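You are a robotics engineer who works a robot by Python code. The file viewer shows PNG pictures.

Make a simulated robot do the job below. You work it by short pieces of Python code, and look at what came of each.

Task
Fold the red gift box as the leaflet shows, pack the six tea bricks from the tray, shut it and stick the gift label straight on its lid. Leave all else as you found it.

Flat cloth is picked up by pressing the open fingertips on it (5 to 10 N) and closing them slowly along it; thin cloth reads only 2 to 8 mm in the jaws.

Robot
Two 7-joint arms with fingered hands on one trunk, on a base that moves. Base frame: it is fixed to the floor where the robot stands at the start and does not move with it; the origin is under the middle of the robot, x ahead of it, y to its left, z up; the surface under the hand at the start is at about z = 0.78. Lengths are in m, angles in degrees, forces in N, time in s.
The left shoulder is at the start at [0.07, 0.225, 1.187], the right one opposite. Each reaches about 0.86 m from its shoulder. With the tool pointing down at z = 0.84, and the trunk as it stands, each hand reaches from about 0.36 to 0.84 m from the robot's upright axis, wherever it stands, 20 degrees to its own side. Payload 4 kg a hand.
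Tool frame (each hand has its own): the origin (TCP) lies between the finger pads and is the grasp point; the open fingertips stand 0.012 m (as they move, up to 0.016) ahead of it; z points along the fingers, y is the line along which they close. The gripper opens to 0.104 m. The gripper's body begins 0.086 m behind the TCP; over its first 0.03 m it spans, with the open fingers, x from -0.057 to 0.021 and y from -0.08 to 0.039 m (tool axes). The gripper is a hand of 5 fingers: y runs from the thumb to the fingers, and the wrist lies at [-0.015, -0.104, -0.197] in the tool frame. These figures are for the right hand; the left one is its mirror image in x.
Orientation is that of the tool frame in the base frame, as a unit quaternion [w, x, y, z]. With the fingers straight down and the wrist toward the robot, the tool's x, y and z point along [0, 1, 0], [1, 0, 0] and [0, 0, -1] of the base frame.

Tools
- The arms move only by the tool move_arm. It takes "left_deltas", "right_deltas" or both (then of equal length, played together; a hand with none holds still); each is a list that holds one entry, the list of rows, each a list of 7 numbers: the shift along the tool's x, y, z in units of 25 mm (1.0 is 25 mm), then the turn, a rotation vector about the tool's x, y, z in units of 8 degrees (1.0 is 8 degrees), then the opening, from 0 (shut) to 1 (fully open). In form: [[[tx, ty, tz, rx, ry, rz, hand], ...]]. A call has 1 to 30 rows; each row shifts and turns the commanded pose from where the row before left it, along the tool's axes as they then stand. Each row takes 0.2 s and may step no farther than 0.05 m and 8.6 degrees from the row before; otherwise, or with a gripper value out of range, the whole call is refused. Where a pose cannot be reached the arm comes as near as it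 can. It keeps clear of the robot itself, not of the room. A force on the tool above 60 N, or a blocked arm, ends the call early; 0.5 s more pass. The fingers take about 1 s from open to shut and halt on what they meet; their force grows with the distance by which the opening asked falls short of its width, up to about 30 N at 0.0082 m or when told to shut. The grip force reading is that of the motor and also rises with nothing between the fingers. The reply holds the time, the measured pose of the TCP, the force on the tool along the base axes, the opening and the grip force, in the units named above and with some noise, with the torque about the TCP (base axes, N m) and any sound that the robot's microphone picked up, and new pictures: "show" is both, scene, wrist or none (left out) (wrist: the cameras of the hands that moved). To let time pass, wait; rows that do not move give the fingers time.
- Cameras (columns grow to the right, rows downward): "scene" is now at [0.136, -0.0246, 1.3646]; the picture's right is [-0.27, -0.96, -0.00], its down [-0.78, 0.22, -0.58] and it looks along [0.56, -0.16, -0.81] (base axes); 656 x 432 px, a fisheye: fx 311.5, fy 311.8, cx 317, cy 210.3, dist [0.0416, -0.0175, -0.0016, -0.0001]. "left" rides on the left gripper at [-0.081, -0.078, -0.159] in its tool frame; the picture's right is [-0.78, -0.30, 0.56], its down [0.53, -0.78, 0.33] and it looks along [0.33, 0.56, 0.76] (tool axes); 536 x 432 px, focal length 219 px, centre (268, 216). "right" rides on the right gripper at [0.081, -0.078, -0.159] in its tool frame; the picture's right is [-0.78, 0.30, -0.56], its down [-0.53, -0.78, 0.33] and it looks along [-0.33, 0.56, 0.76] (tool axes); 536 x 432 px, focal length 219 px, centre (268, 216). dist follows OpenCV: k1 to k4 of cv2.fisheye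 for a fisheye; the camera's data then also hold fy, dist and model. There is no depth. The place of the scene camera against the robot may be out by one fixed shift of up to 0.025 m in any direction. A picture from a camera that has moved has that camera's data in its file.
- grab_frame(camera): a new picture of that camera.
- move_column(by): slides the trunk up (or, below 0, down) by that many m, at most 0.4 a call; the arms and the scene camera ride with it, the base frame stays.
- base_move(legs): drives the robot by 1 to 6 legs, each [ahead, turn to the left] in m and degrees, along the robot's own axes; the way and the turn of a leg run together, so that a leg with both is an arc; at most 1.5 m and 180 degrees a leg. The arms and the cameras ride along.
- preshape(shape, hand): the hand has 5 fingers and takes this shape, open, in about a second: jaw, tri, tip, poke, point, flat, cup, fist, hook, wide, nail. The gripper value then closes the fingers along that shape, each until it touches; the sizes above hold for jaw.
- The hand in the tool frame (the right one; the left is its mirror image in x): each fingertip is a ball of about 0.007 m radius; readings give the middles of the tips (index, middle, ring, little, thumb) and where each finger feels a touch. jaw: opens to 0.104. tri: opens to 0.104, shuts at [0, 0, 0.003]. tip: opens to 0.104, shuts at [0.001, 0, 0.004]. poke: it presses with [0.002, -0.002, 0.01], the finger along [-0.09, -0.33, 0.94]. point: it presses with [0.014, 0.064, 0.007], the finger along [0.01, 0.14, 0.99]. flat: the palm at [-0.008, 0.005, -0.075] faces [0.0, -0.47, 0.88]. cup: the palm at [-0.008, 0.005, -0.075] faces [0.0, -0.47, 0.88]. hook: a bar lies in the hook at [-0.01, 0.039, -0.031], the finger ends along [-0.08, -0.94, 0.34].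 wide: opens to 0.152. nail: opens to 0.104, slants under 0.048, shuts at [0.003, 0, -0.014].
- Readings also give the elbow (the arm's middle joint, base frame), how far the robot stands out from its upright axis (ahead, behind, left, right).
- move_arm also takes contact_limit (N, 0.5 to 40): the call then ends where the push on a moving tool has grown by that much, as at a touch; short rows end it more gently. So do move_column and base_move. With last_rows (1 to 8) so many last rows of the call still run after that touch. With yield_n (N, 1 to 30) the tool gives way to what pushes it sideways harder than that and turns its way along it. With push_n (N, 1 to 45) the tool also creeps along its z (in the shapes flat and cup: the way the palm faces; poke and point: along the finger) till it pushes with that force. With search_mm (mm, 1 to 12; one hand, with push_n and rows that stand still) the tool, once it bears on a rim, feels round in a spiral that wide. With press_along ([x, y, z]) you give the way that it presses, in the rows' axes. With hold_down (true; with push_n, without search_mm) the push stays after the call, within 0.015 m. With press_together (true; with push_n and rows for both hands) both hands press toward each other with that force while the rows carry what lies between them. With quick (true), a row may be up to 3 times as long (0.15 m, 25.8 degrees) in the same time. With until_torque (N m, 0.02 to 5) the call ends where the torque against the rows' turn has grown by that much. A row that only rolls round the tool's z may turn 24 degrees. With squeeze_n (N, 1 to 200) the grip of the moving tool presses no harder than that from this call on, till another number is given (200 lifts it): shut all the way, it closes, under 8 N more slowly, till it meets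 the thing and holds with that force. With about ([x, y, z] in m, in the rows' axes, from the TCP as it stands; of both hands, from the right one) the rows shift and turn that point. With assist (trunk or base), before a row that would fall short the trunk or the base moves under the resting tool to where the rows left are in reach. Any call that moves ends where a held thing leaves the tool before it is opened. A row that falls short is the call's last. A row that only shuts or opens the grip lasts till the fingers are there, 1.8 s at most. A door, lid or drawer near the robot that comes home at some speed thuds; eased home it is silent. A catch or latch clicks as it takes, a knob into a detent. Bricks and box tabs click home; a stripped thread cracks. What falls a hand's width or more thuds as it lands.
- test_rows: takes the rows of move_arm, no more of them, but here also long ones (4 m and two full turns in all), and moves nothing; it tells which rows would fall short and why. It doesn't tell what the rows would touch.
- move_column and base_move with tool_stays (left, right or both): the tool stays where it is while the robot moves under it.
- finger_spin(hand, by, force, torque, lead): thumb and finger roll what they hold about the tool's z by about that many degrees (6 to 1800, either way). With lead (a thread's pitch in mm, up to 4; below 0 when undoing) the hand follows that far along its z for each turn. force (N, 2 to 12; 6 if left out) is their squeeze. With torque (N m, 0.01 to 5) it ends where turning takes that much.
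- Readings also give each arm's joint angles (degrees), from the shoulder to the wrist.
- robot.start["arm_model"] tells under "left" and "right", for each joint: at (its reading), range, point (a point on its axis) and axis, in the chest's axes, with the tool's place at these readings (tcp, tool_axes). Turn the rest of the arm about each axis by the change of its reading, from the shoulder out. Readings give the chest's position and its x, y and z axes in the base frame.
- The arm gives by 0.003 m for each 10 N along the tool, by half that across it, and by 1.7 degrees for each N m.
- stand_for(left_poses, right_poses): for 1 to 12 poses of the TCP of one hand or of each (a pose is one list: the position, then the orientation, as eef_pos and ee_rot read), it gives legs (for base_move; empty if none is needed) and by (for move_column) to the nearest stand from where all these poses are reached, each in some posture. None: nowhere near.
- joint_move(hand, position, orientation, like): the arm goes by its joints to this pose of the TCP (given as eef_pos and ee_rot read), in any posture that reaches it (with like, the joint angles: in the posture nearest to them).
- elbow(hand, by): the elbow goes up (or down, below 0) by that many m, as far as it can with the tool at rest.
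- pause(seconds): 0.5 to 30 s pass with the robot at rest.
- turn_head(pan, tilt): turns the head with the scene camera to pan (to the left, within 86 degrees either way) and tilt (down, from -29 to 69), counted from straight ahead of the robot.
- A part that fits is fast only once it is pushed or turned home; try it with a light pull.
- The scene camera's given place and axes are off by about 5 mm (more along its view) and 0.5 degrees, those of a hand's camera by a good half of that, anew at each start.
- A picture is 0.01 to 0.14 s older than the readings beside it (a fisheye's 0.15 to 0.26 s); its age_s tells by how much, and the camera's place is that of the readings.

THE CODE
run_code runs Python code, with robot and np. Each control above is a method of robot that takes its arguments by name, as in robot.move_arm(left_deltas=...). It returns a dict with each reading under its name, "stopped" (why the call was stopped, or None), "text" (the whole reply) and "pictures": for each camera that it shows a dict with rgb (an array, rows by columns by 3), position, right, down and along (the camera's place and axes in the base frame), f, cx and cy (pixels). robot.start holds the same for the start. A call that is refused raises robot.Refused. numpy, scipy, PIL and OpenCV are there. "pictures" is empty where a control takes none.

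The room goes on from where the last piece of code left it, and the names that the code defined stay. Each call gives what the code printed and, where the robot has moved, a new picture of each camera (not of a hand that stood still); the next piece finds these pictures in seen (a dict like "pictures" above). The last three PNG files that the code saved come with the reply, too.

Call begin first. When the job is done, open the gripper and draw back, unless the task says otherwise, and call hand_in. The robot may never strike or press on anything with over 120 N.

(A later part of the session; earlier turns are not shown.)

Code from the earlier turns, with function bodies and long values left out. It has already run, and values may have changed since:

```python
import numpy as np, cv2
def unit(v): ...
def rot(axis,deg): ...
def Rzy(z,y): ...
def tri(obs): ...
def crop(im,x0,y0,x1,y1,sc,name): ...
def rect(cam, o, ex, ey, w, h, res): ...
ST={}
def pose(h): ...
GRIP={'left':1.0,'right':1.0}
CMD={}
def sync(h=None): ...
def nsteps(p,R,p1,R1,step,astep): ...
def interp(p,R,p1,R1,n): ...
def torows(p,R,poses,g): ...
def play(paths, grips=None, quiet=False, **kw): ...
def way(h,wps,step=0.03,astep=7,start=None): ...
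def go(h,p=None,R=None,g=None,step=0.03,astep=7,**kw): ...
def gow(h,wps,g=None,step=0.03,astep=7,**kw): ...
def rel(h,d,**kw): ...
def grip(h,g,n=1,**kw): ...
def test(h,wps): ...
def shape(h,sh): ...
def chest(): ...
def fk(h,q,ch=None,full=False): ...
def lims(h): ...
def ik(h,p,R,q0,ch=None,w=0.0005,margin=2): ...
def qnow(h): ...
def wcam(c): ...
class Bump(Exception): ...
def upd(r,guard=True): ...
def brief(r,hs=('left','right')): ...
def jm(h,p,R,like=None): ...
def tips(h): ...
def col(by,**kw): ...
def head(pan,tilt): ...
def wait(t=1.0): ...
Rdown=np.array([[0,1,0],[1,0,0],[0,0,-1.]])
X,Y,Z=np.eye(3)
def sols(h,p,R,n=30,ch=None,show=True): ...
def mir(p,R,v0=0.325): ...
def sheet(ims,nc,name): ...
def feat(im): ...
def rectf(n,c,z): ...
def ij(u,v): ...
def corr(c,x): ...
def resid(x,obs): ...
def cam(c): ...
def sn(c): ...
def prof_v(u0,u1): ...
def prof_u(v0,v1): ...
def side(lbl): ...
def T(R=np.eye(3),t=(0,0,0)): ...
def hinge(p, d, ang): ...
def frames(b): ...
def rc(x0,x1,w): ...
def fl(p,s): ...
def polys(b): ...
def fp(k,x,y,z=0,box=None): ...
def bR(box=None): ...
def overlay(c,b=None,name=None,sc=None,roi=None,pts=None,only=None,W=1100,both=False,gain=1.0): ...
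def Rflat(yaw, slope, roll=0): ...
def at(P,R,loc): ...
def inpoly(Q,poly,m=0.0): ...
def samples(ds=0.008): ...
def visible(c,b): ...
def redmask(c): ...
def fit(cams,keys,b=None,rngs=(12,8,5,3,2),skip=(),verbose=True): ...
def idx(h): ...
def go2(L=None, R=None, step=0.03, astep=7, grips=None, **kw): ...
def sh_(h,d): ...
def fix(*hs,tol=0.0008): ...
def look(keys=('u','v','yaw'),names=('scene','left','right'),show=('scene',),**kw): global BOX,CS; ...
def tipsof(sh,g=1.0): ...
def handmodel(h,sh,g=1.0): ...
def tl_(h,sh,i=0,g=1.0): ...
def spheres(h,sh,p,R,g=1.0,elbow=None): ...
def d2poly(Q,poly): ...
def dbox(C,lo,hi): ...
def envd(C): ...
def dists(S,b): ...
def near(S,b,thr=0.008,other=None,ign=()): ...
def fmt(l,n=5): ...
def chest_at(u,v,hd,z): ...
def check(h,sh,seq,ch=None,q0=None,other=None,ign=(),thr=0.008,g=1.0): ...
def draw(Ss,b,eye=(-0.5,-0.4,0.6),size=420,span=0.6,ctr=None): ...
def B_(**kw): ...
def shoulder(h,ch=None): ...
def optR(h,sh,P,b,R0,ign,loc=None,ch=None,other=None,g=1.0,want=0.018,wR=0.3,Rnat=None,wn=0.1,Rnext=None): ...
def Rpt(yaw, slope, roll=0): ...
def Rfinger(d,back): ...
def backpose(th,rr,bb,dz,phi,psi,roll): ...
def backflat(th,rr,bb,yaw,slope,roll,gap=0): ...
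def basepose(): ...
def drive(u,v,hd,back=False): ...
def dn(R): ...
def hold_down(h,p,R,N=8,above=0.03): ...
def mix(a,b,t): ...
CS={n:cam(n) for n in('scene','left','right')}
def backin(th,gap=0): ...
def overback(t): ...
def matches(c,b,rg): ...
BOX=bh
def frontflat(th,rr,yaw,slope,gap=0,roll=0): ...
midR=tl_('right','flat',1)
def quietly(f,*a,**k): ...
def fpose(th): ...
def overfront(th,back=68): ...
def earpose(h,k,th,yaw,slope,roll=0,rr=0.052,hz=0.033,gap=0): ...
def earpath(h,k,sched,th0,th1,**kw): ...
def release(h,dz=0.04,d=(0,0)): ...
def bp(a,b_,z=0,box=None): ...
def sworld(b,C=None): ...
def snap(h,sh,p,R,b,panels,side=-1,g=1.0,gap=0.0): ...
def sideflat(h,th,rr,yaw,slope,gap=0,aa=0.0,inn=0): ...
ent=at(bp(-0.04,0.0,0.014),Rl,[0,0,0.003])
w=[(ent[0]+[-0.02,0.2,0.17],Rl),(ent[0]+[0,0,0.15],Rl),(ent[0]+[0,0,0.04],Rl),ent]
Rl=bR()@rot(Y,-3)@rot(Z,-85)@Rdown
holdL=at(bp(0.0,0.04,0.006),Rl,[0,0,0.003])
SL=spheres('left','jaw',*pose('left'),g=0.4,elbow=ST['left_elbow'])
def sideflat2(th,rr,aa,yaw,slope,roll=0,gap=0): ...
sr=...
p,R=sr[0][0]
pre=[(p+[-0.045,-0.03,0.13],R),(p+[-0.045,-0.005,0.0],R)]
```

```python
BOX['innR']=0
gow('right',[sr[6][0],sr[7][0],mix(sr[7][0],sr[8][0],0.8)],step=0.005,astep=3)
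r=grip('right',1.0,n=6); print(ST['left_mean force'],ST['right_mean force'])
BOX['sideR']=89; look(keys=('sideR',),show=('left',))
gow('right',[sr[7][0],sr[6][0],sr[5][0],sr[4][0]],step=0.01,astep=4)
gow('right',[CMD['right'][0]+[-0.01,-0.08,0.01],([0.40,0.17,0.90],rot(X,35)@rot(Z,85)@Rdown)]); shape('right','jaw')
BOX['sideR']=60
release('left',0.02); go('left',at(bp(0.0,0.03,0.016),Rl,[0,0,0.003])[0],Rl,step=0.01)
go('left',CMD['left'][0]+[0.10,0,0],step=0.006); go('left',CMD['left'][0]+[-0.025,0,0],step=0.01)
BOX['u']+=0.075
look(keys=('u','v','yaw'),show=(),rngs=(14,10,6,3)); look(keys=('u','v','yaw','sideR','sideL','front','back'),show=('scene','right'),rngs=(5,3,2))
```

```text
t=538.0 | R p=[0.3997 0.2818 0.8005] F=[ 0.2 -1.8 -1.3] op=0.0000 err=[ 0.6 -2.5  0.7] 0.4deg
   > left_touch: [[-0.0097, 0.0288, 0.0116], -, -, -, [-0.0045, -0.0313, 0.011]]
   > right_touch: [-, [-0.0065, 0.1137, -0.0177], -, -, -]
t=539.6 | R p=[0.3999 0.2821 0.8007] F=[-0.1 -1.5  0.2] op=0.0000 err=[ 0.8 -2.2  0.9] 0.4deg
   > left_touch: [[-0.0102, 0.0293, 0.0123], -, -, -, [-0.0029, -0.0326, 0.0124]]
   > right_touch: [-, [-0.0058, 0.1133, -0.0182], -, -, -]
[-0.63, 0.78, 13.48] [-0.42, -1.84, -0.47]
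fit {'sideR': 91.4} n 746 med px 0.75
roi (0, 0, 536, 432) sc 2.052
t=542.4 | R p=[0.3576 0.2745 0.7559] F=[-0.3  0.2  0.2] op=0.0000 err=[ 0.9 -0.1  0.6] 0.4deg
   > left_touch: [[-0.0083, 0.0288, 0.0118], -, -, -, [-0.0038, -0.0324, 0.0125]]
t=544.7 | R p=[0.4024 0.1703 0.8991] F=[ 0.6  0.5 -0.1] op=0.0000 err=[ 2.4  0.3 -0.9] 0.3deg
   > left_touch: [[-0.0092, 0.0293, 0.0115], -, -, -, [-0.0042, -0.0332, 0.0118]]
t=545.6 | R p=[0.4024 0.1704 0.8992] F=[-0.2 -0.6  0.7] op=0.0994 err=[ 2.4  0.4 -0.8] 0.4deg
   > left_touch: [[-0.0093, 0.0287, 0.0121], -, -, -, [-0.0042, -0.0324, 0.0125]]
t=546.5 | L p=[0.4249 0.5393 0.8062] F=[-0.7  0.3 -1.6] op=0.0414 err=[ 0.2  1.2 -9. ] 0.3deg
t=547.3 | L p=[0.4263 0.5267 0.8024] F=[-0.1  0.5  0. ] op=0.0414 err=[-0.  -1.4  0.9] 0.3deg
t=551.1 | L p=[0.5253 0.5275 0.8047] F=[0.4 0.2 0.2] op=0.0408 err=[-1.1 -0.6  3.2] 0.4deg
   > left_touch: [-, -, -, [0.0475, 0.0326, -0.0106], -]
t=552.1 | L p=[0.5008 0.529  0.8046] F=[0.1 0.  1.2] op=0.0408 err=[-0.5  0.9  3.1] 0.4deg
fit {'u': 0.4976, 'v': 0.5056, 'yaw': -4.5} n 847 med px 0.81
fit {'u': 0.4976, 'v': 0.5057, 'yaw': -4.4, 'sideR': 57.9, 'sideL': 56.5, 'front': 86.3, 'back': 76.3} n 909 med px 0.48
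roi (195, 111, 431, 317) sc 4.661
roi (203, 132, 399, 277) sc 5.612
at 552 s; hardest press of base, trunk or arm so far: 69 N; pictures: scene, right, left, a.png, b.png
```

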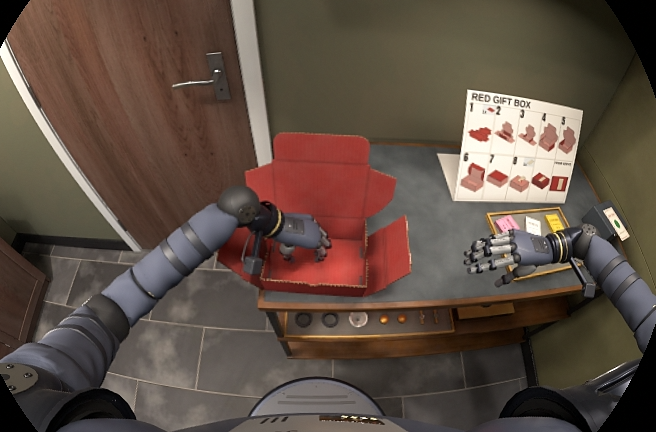

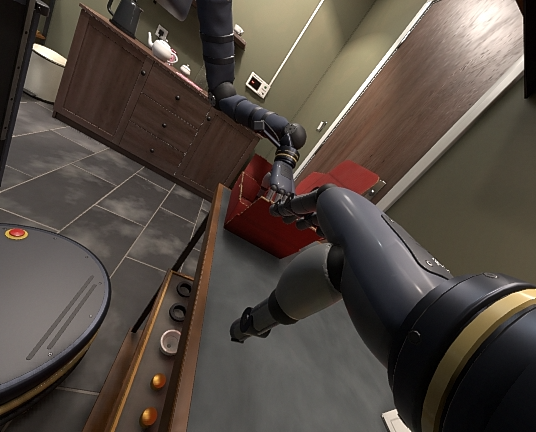

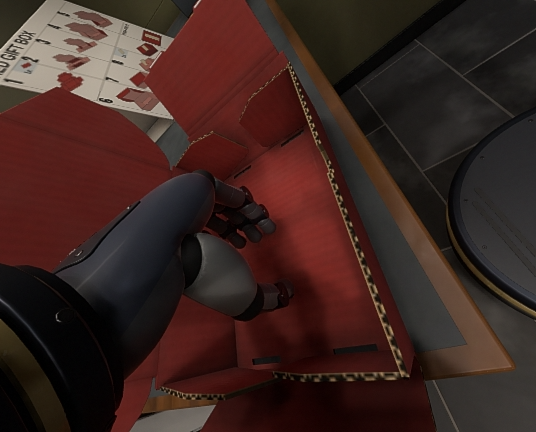

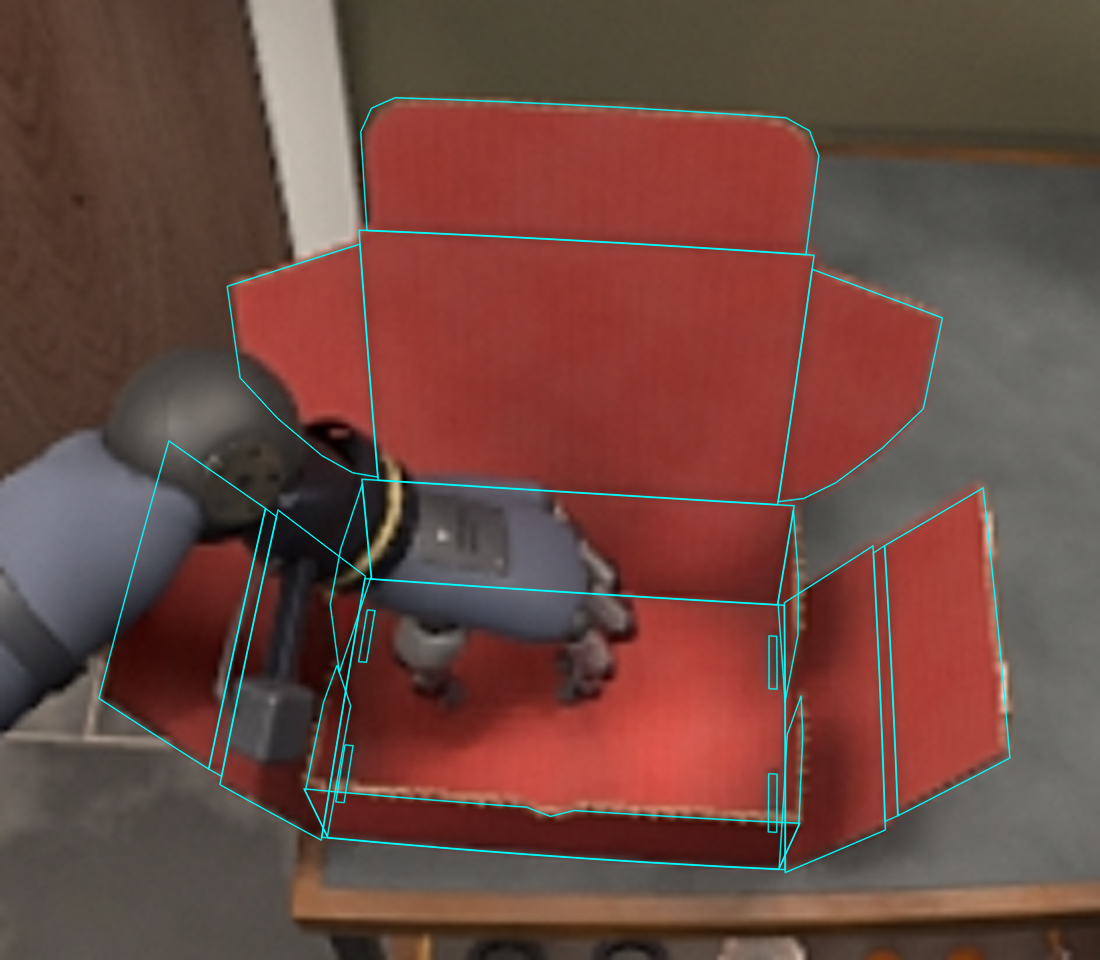

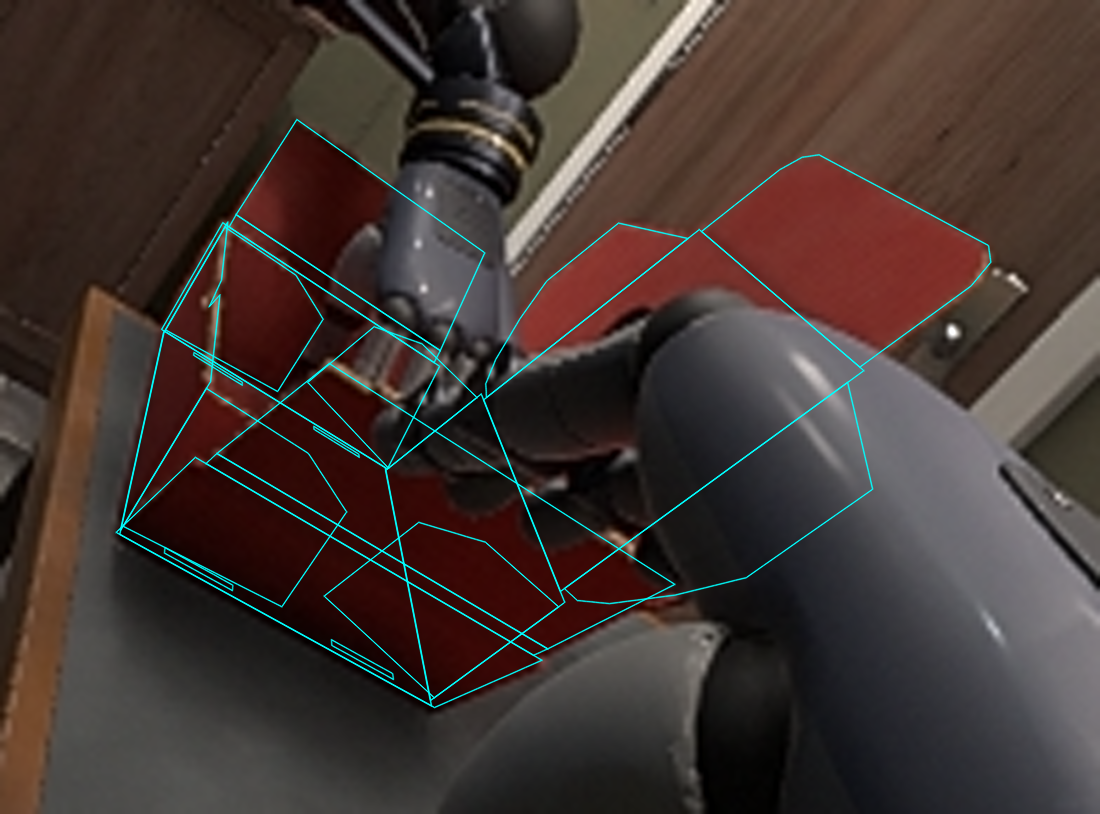

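```python
def rollpose(h,phi,psi,tilt=None,d=None,ri=0.048,zt=0.035,aa=-0.008,gap=0.0,tg=0.0,strip=None):
    n='L' if h=='left' else 'R'; sg=1 if h=='left' else -1
    b=B_(**{'side'+n:phi,'inn'+n:psi})
    if strip is not None: b['strip'+n]=strip
    Fp=fp('inn'+n,ri,-sg*aa,-0.0085-gap,b); Tp=fp('side'+n,zt,-sg*aa,-0.0085-tg,b)
    out=bR()@(sg*Y)
    if tilt is None:
        y=unit(Fp-Tp); d=np.linalg.norm(Fp-Tp); tilt=np.degrees(np.arctan2(y[2],-y@out))
    t=np.radians(tilt); y=-out*np.cos(t)+Z*np.sin(t); z=-out*np.sin(t)-Z*np.cos(t); R=Rzy(z,y)
    g=float(np.clip((d-0.015)/0.104,0,1))
    p=Fp-y*(0.007+0.052*g)-z*0.004
    return (p,R),b,g,tilt
Rl=bR()@rot(Y,-3)@rot(Z,-85)@Rdown
holdL=at(bp(0.0,0.04,0.006),Rl,[0,0,0.003])
hold_down('left',*holdL,N=16,above=0.018)
SL=spheres('left','jaw',*pose('left'),g=0.4,elbow=ST['left_elbow'])
look(keys=('u','v','yaw','back'),show=(),rngs=(4,2,2))
rs=[rollpose('right',58,0,58,0.087,gap=0.012),rollpose('right',70,8,58,0.087),rollpose('right',82,18,58,0.087),rollpose('right',90,30,58,0.087),rollpose('right',90,45,57,0.087)]+[rollpose('right',90,ps,zt=zt) for ps,zt in((60,0.035),(75,0.035),(90,0.035),(105,0.035),(120,0.035),(135,0.033),(150,0.028),(165,0.024),(180,0.02))]
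print([(round(x[2],2),round(x[3])) for x in rs])
out=check('right','jaw',[x[:3] for x in rs],other=SL,thr=0.01)
test('right',[x[0] for x in rs])
sheet([draw([SL,out[i][0]],out[i][1],eye=(-1,0,0.15),span=0.5,ctr=bp(0,-0.1,0.1)) for i in(0,3,5,7,10,13)],3,'a.png')
```

```text
t=552.8 | L p=[0.4997 0.5472 0.8127] F=[-0.2  0.1 -0.7] op=0.0408 err=[-0.9  1.6  3.2] 0.4deg
t=553.4 | L p=[0.4993 0.543  0.8091] F=[ 0.2  0.8 -0.5] op=0.0408 err=[-1.2 -2.6 -0.4] 0.5deg
t=556.7 | L p=[0.5009 0.5432 0.7947] F=[-2.5  4.1 18.4] op=0.0418 err=[ 0.4 -2.4 -4.8] 0.3deg
   > left_touch: [[-0.01, 0.0287, 0.0122], -, -, -, [-0.0029, -0.0325, 0.0122]]
fit {'u': 0.4984, 'v': 0.5055, 'yaw': -4.4, 'back': 76.4} n 929 med px 0.50
[(0.69, 58), (0.69, 58), (0.69, 58), (0.69, 58), (0.69, 57), (0.69, 55), (0.65, 46), (0.6, 37), (0.54, 28), (0.47, 18), (0.4, 10), (0.32, 5), (0.21, 1), (0.1, -1)]
0 ik 0mm [ 14  42 -28  68 -34  84  68] | innR/middle2:10 innR/middle3:10
1 ik 0mm [ 13  42 -28  76 -35  77  72] | innR/middle3:0 innR/index3:0 innR/ring3:2 innR/middle2:4 innR/index2:6
2 ik 0mm [ 13  40 -30  80 -37  72  74] | innR/middle3:-0 innR/index3:0 innR/ring3:3 innR/middle2:10
3 ik 0mm [ 14  38 -31  81 -39  68  74] | innR/middle3:-0 innR/index3:-0 innR/ring3:4
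4 ik 0mm [ 14  37 -33  82 -40  67  75] | innR/middle3:-0 innR/index3:-0 innR/ring3:4 earFR/thumb3:9 sideR/thumb3:9
5 ik 0mm [ 15  37 -34  82 -42  65  76] | innR/index3:0 innR/middle3:0 earFR/thumb3:1 sideR/thumb3:1 innR/ring3:4
6 ik 0mm [ 18  40 -38  88 -50  58  83] | innR/index3:-0 innR/middle3:-0 earFR/thumb3:1 sideR/thumb3:1 innR/ring3:4
7 ik 0mm [ 22  43 -43  93 -59  52  93] | innR/index3:-0 innR/middle3:-0 earFR/thumb3:1 sideR/thumb3:1 innR/ring3:4
8 ik 0mm [ 27  44 -49  97 -70  49 105] | innR/index3:-0 innR/middle3:-0 earFR/thumb3:0 sideR/thumb3:0 innR/ring3:4
9 ik 0mm [ 32  45 -54 100 -83  50 119] | innR/index3:-0 innR/middle3:-0 earFR/thumb3:0 sideR/thumb3:0 innR/ring3:3
10 ik 0mm [ 36  44 -58 101 -93  53 130] | innR/index3:-0 innR/middle3:-0 earFR/thumb3:0 sideR/thumb3:0 innR/ring3:3
11 ik 0mm [ 38  43 -60 101 -98  55 134] | innR/index3:-0 innR/middle3:-0 earFR/thumb3:0 sideR/thumb3:0 innR/ring3:3
12 ik 0mm [  40   42  -62  101 -102   58  138] | earFR/thumb3:-0 innR/index3:-0 innR/middle3:0 sideR/thumb3:0 innR/ring3:2
13 ik 0mm [  40   42  -63  101 -103   59  139] | earFR/thumb3:-0 sideR/thumb3:-0 innR/index3:0 innR/middle3:0 innR/ring3:1
every row is in reach
right fingertips at the last pose, as now bent (base frame): [[0.584, 0.324, 0.799], [0.6, 0.32, 0.798], [0.617, 0.316, 0.802], [0.628, 0.306, 0.819], [0.551, 0.213, 0.803]]
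at 557 s; hardest press of base, trunk or arm so far: 69 N; pictures: scene, left, a.png
```

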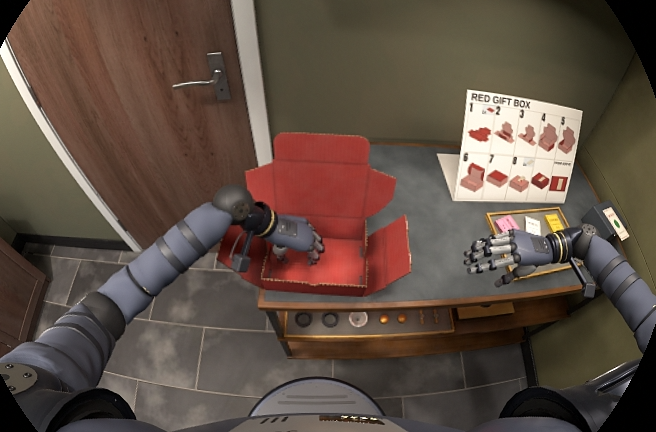

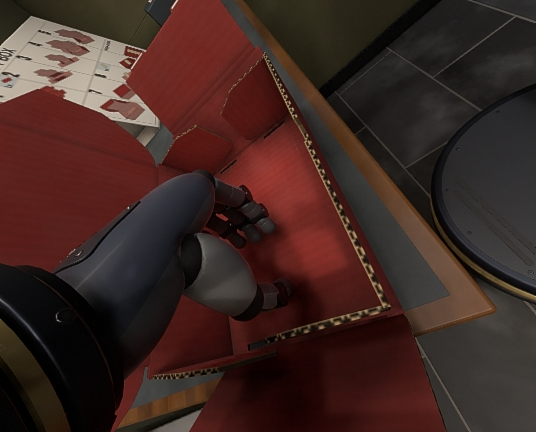

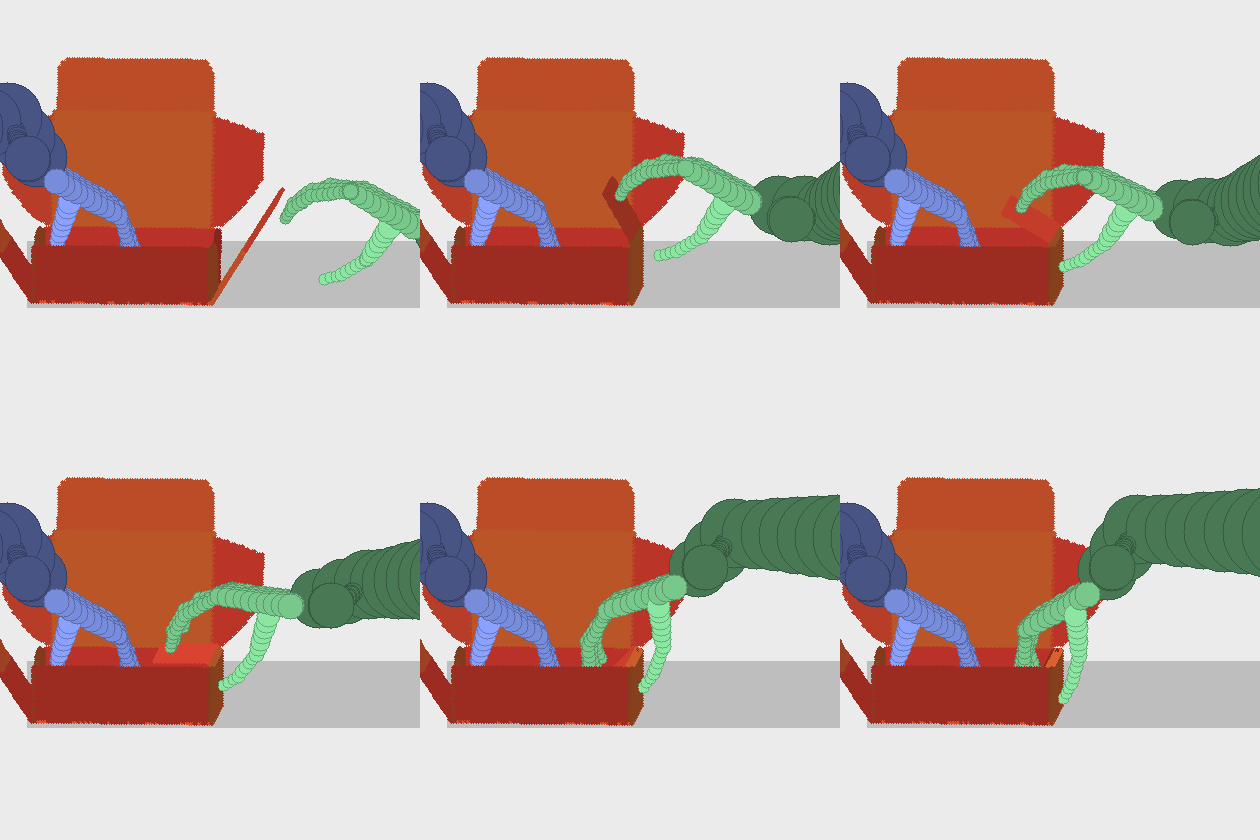

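```python
def gog(h,items,step=0.006,astep=3,**kw):
    # items: ((p,R),g)
    cur=CMD[h]; g0=GRIP[h]; P=[];G=[]
    for ps,g in items:
        n=nsteps(*cur,*ps,step,astep); P+=interp(*cur,*ps,n); G+=[g0+(g-g0)*(i+1)/n for i in range(n)]; cur,g0=ps,g
    return play({h:P},{h:G},**kw)
grip('right',rs[0][2]); go('right',rs[0][0][0]+[0,-0.03,0.01],rs[0][0][1]); fix('right'); go('right',*rs[0][0],step=0.012)
gog('right',[(x[0],x[2]) for x in rs[1:6]])
r=grip('right',GRIP['right'],n=3); print(ST['left_mean force'],ST['right_mean force'])
BOX.update(sideR=90,innR=58); look(keys=('sideR','innR','back','front'),show=('scene','left','right'))
```

```text
t=558.0 | R p=[0.4014 0.1698 0.9002] F=[-0.3  0.8  0.8] op=0.0725 err=[ 1.4 -0.2  0.2] 0.5deg
   > left_touch: [[-0.0097, 0.0291, 0.0123], -, -, -, [-0.0042, -0.0322, 0.0116]]
t=559.5 | R p=[0.4744 0.2602 0.8501] F=[ 0.3 -0.2 -0.4] op=0.0726 err=[ 0.7  0.4 -0.4] 0.1deg
   > left_touch: [[-0.0094, 0.0295, 0.0124], -, -, -, [-0.0027, -0.0292, 0.0121]]
t=560.4 | R p=[0.4758 0.2595 0.8508] F=[0.4 0.  0.4] op=0.0726 err=[ 2.1 -0.2  0.3] 0.3deg
   > left_touch: [[-0.0097, 0.0281, 0.0123], -, -, -, [-0.0025, -0.0321, 0.0116]]
t=561.6 | R p=[0.4765 0.2888 0.8426] F=[1.  0.2 0.6] op=0.0726 err=[ 2.7 -0.9  2.1] 0.3deg
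   > left_touch: [[-0.0097, 0.0302, 0.0119], -, -, -, [-0.0042, -0.0338, 0.0118]]
t=567.1 | R p=[0.4851 0.4102 0.855 ] F=[-0.9 -3.8  2.5] op=0.0737 err=[ 2.  -1.6  0.9] 0.2deg
   > left_touch: [[-0.01, 0.0289, 0.0119], -, -, -, [-0.0033, -0.0329, 0.0117]]
   > right_touch: [-, [-0.0096, 0.0453, 0.0119], -, -, [0.0005, -0.0394, 0.0087]]
t=568.2 | R p=[0.487  0.4106 0.8538] F=[-0.4 -1.   1.9] op=0.0705 err=[ 3.8 -1.2 -0.3] 0.3deg
   > left_touch: [[-0.0101, 0.0303, 0.0117], -, -, -, [-0.0042, -0.0332, 0.0121]]
   > right_touch: [-, [-0.0098, 0.0436, 0.0116], -, -, [-0.0004, -0.0408, 0.0077]]
[-0.52, 1.3, 15.82] [-0.76, -2.69, 2.5]
fit {'sideR': 89.2, 'innR': 62.3, 'back': 76.4, 'front': 88.1} n 910 med px 0.73
roi (195, 110, 416, 316) sc 4.977
roi (0, 33, 536, 432) sc 2.052
roi (124, 157, 486, 385) sc 3.039
at 568 s; hardest press of base, trunk or arm so far: 69 N; pictures: scene, right, a.png, b.png, c.png
```

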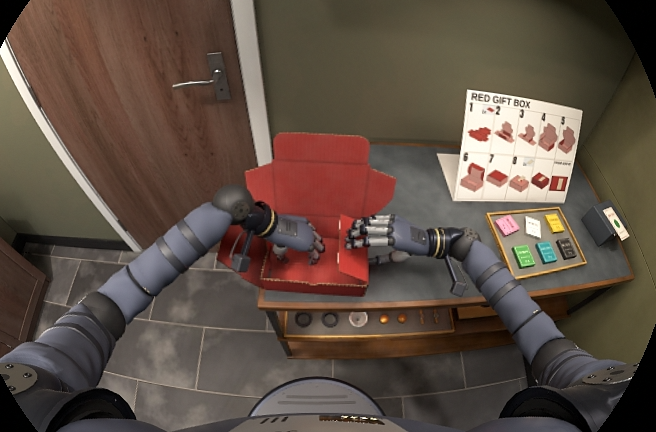

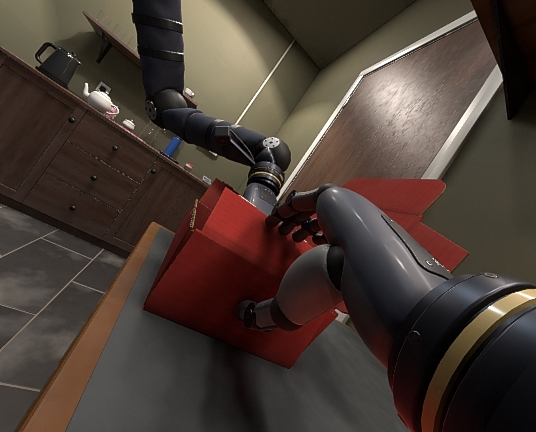

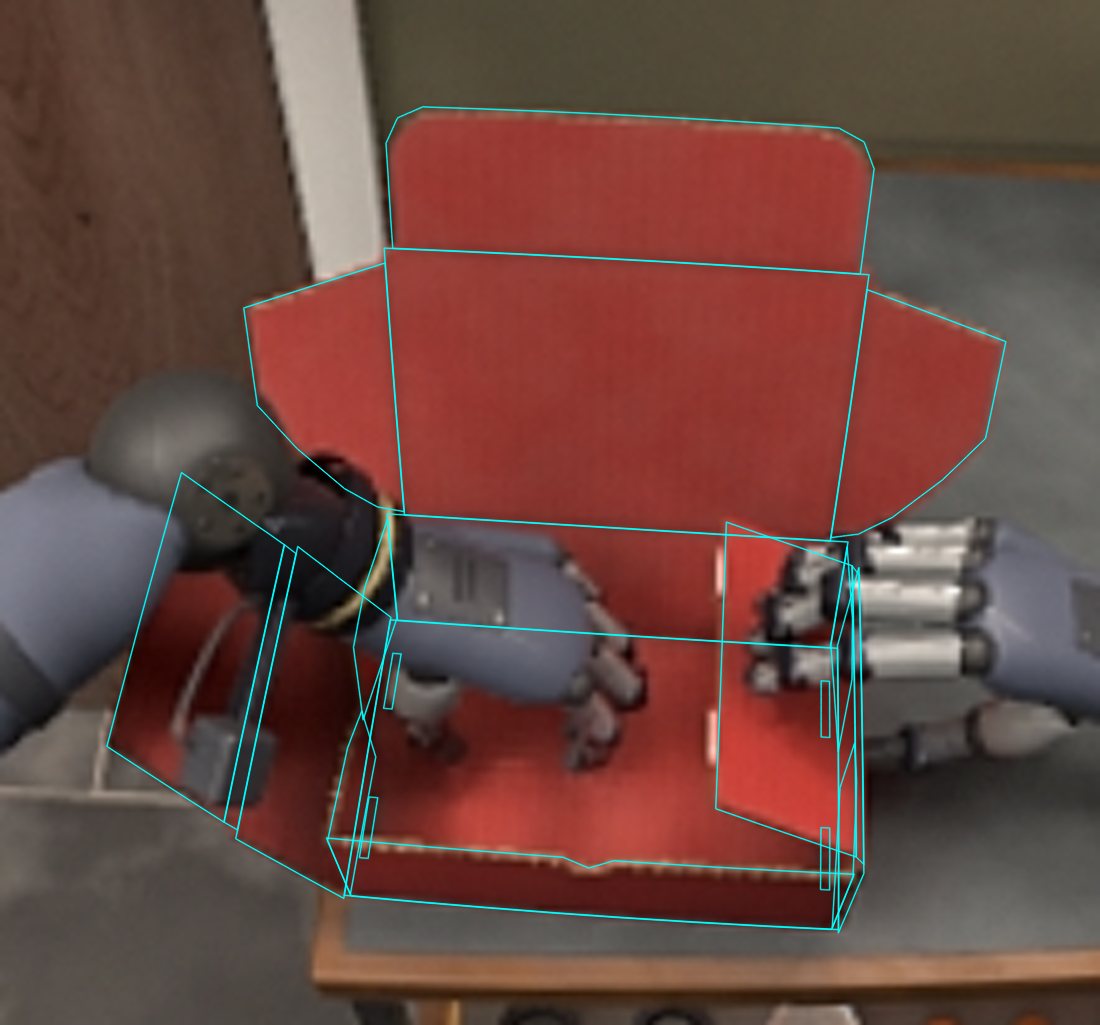

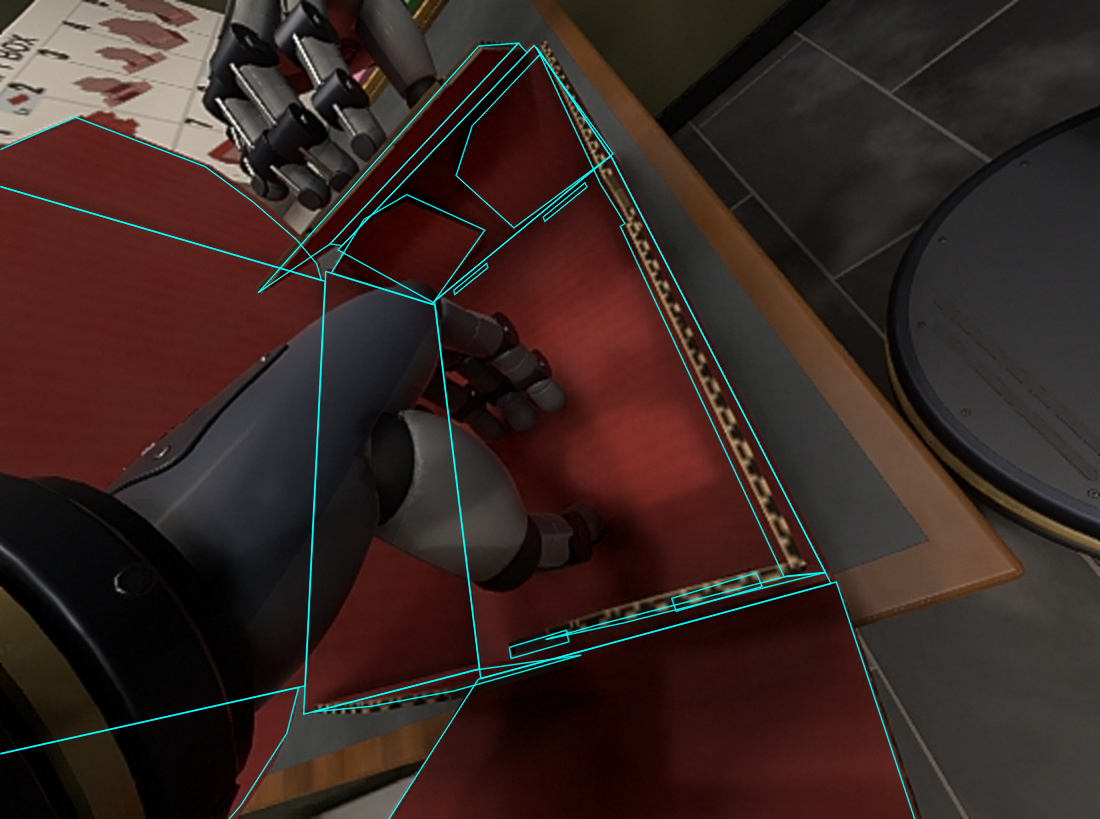

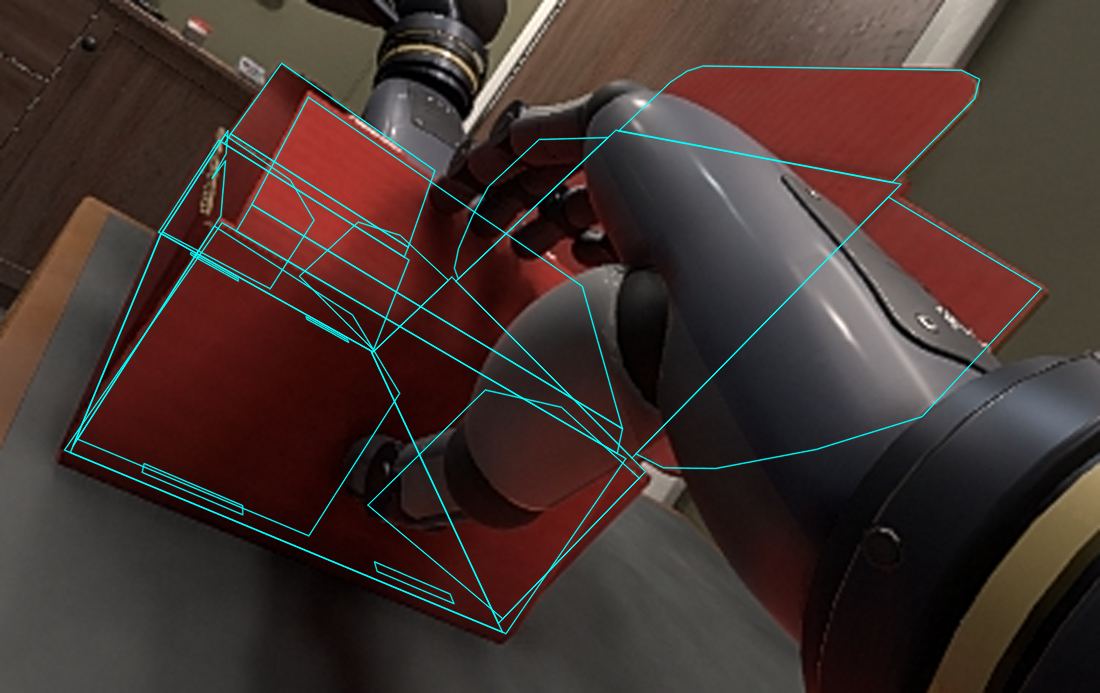

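```python
BOX['front']=86.5
gog('right',[(x[0],x[2]) for x in rs[6:10]],step=0.005,astep=2.5)
r=grip('right',GRIP['right'],n=3); print(ST['left_mean force'],ST['right_mean force'],ST['right_grip_force'],ST['right_fingertips'])
BOX.update(sideR=90,innR=118,back=80); look(keys=('sideR','innR','back'),show=('scene','left','right'))
```

```text
t=571.9 | R p=[0.4868 0.4181 0.8337] F=[-1.4 -3.6  5.8] op=0.0486 err=[ 3.  -1.6  3.8] 0.8deg
   > left_touch: [[-0.0102, 0.0292, 0.0124], -, -, -, [-0.003, -0.032, 0.0117]]
   > right_touch: [[0.0064, 0.0267, 0.0076], [-0.0126, 0.0313, 0.0109], [-0.027, 0.0239, 0.0051], -, [0.0009, -0.0273, 0.0055]]
t=573.0 | R p=[0.4858 0.4183 0.8313] F=[-0.2 -1.8  4.1] op=0.0495 err=[ 2.1 -1.5  1.4] 0.5deg
   > left_touch: [[-0.0098, 0.0287, 0.0122], -, -, -, [-0.0041, -0.0323, 0.0117]]
   > right_touch: [[0.006, 0.0273, 0.0082], [-0.0134, 0.0308, 0.0112], [-0.029, 0.0261, 0.0059], -, [0.0007, -0.0264, 0.0046]]
[0.43, 1.05, 16.09] [-1.11, -2.37, 4.56] 2.3 [[0.0057, 0.0302, 0.004], [-0.0108, 0.0332, 0.0045], [-0.0271, 0.0289, -0.0009], [-0.0434, 0.0299, -0.0121], [0.0, -0.0319, 0.0034]]
fit {'sideR': 87.6, 'innR': 118.6, 'back': 78.1} n 792 med px 0.75
roi (195, 112, 416, 316) sc 4.977
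roi (0, 33, 536, 432) sc 2.052
roi (143, 68, 536, 385) sc 2.799
at 573 s; hardest press of base, trunk or arm so far: 69 N; pictures: scene, right, a.png, b.png, c.png
```

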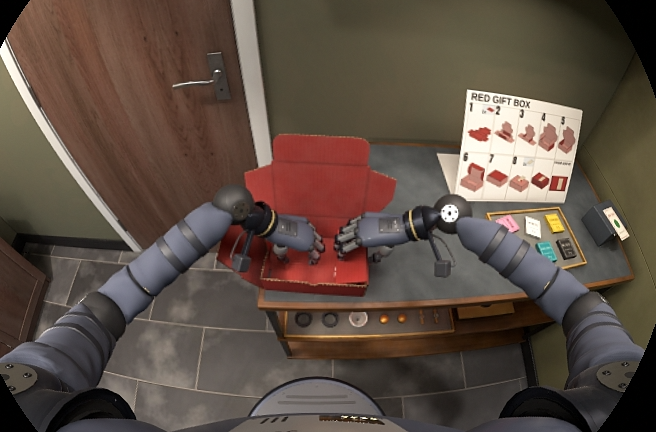

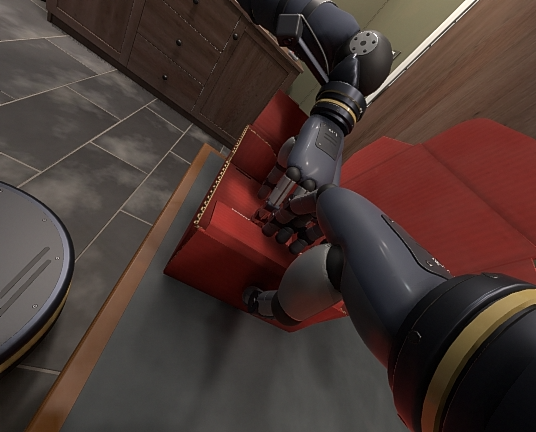

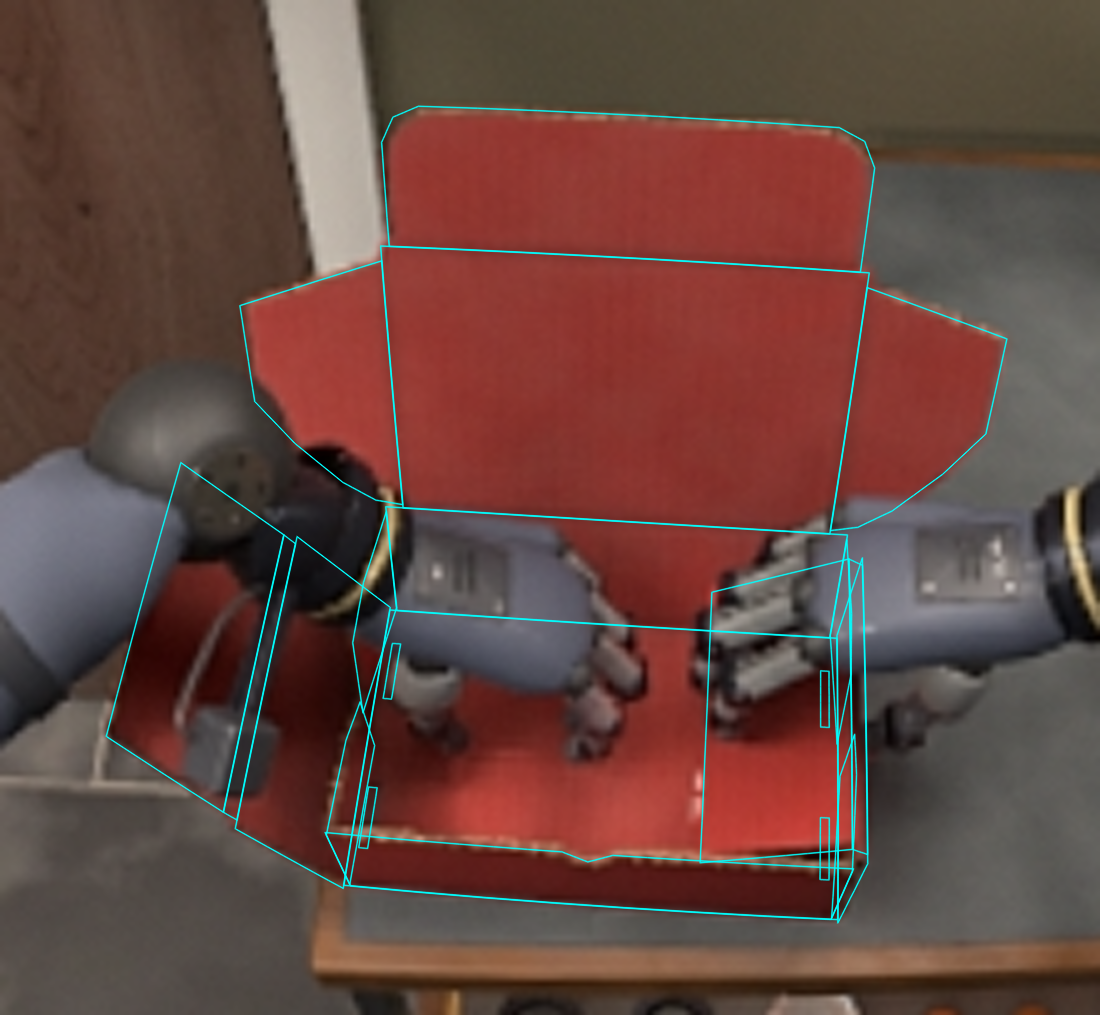

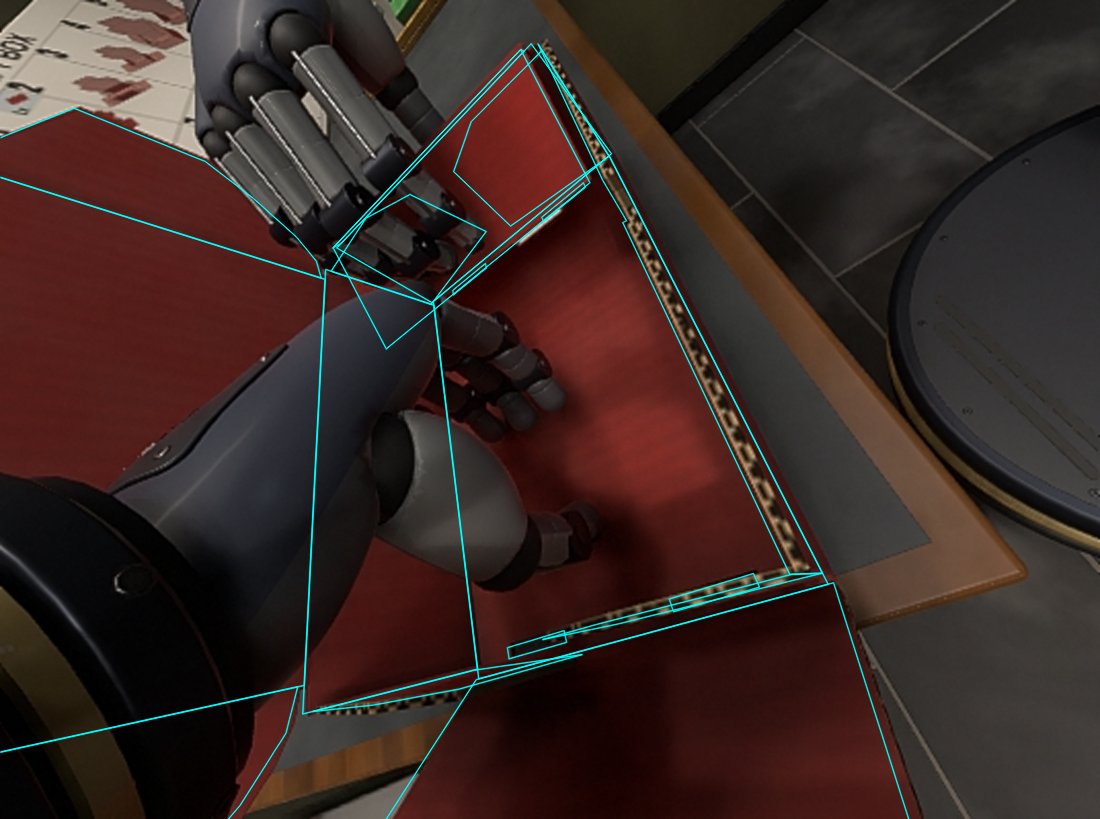

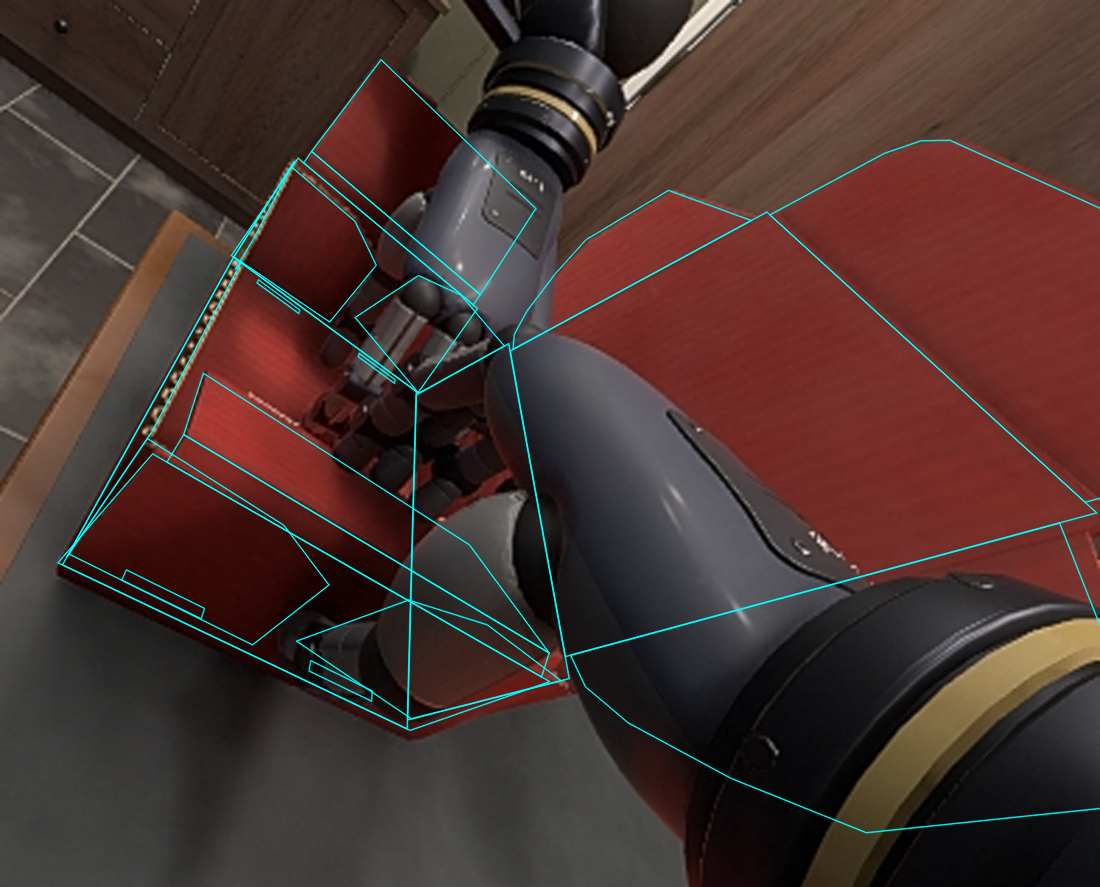

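```python
gog('right',[(x[0],x[2]) for x in rs[10:13]],step=0.004,astep=2.5)
r=grip('right',GRIP['right'],n=3); print(ST['left_mean force'],ST['right_mean force'],ST['right_grip_force'],ST['right_fingertips'])
BOX.update(sideR=89,innR=163,back=80); look(keys=('sideR','innR','back'),show=('left',))
crop(CS['left'],140,20,330,200,6,'b.png'); crop(CS['right'],150,150,400,360,4,'c.png')
```

```text
t=575.3 | R p=[0.4872 0.4179 0.8298] F=[-2.8  4.8 36.6] op=0.0495 err=[ 4.2  9.  20.6] 3.6deg
   > left_touch: [[-0.0097, 0.03, 0.0125], -, -, -, [-0.0044, -0.031, 0.0121]]
   > right_touch: [[0.009, 0.0341, 0.0108], [-0.008, 0.0332, 0.0091], [-0.031, 0.029, 0.0083], -, [-0.0004, -0.023, 0.0035]]
t=576.4 | R p=[0.4872 0.4176 0.8297] F=[-1.2  4.7 35.6] op=0.0498 err=[ 4.2  8.7 20.5] 3.7deg
   > left_touch: [[-0.0101, 0.0287, 0.0119], -, -, -, [-0.0036, -0.0329, 0.0122]]
   > right_touch: [[0.0093, 0.0335, 0.0096], [-0.0087, 0.0337, 0.0101], [-0.0308, 0.0294, 0.0071], -, [0.0001, -0.0224, 0.0034]]
[2.36, -2.04, 14.96] [-1.16, 5.52, 36.05] 4.8 [[0.0062, 0.0331, 0.0041], [-0.011, 0.0342, 0.0019], [-0.0276, 0.0298, 0.0006], [-0.0434, 0.0299, -0.0121], [0.0002, -0.029, 0.0016]]
fit {'sideR': 86.3, 'innR': 126.4, 'back': 78.6} n 738 med px 0.75
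roi (0, 36, 536, 432) sc 2.052
at 576 s; hardest press of base, trunk or arm so far: 69 N; pictures: scene, right, a.png, b.png, c.png
```

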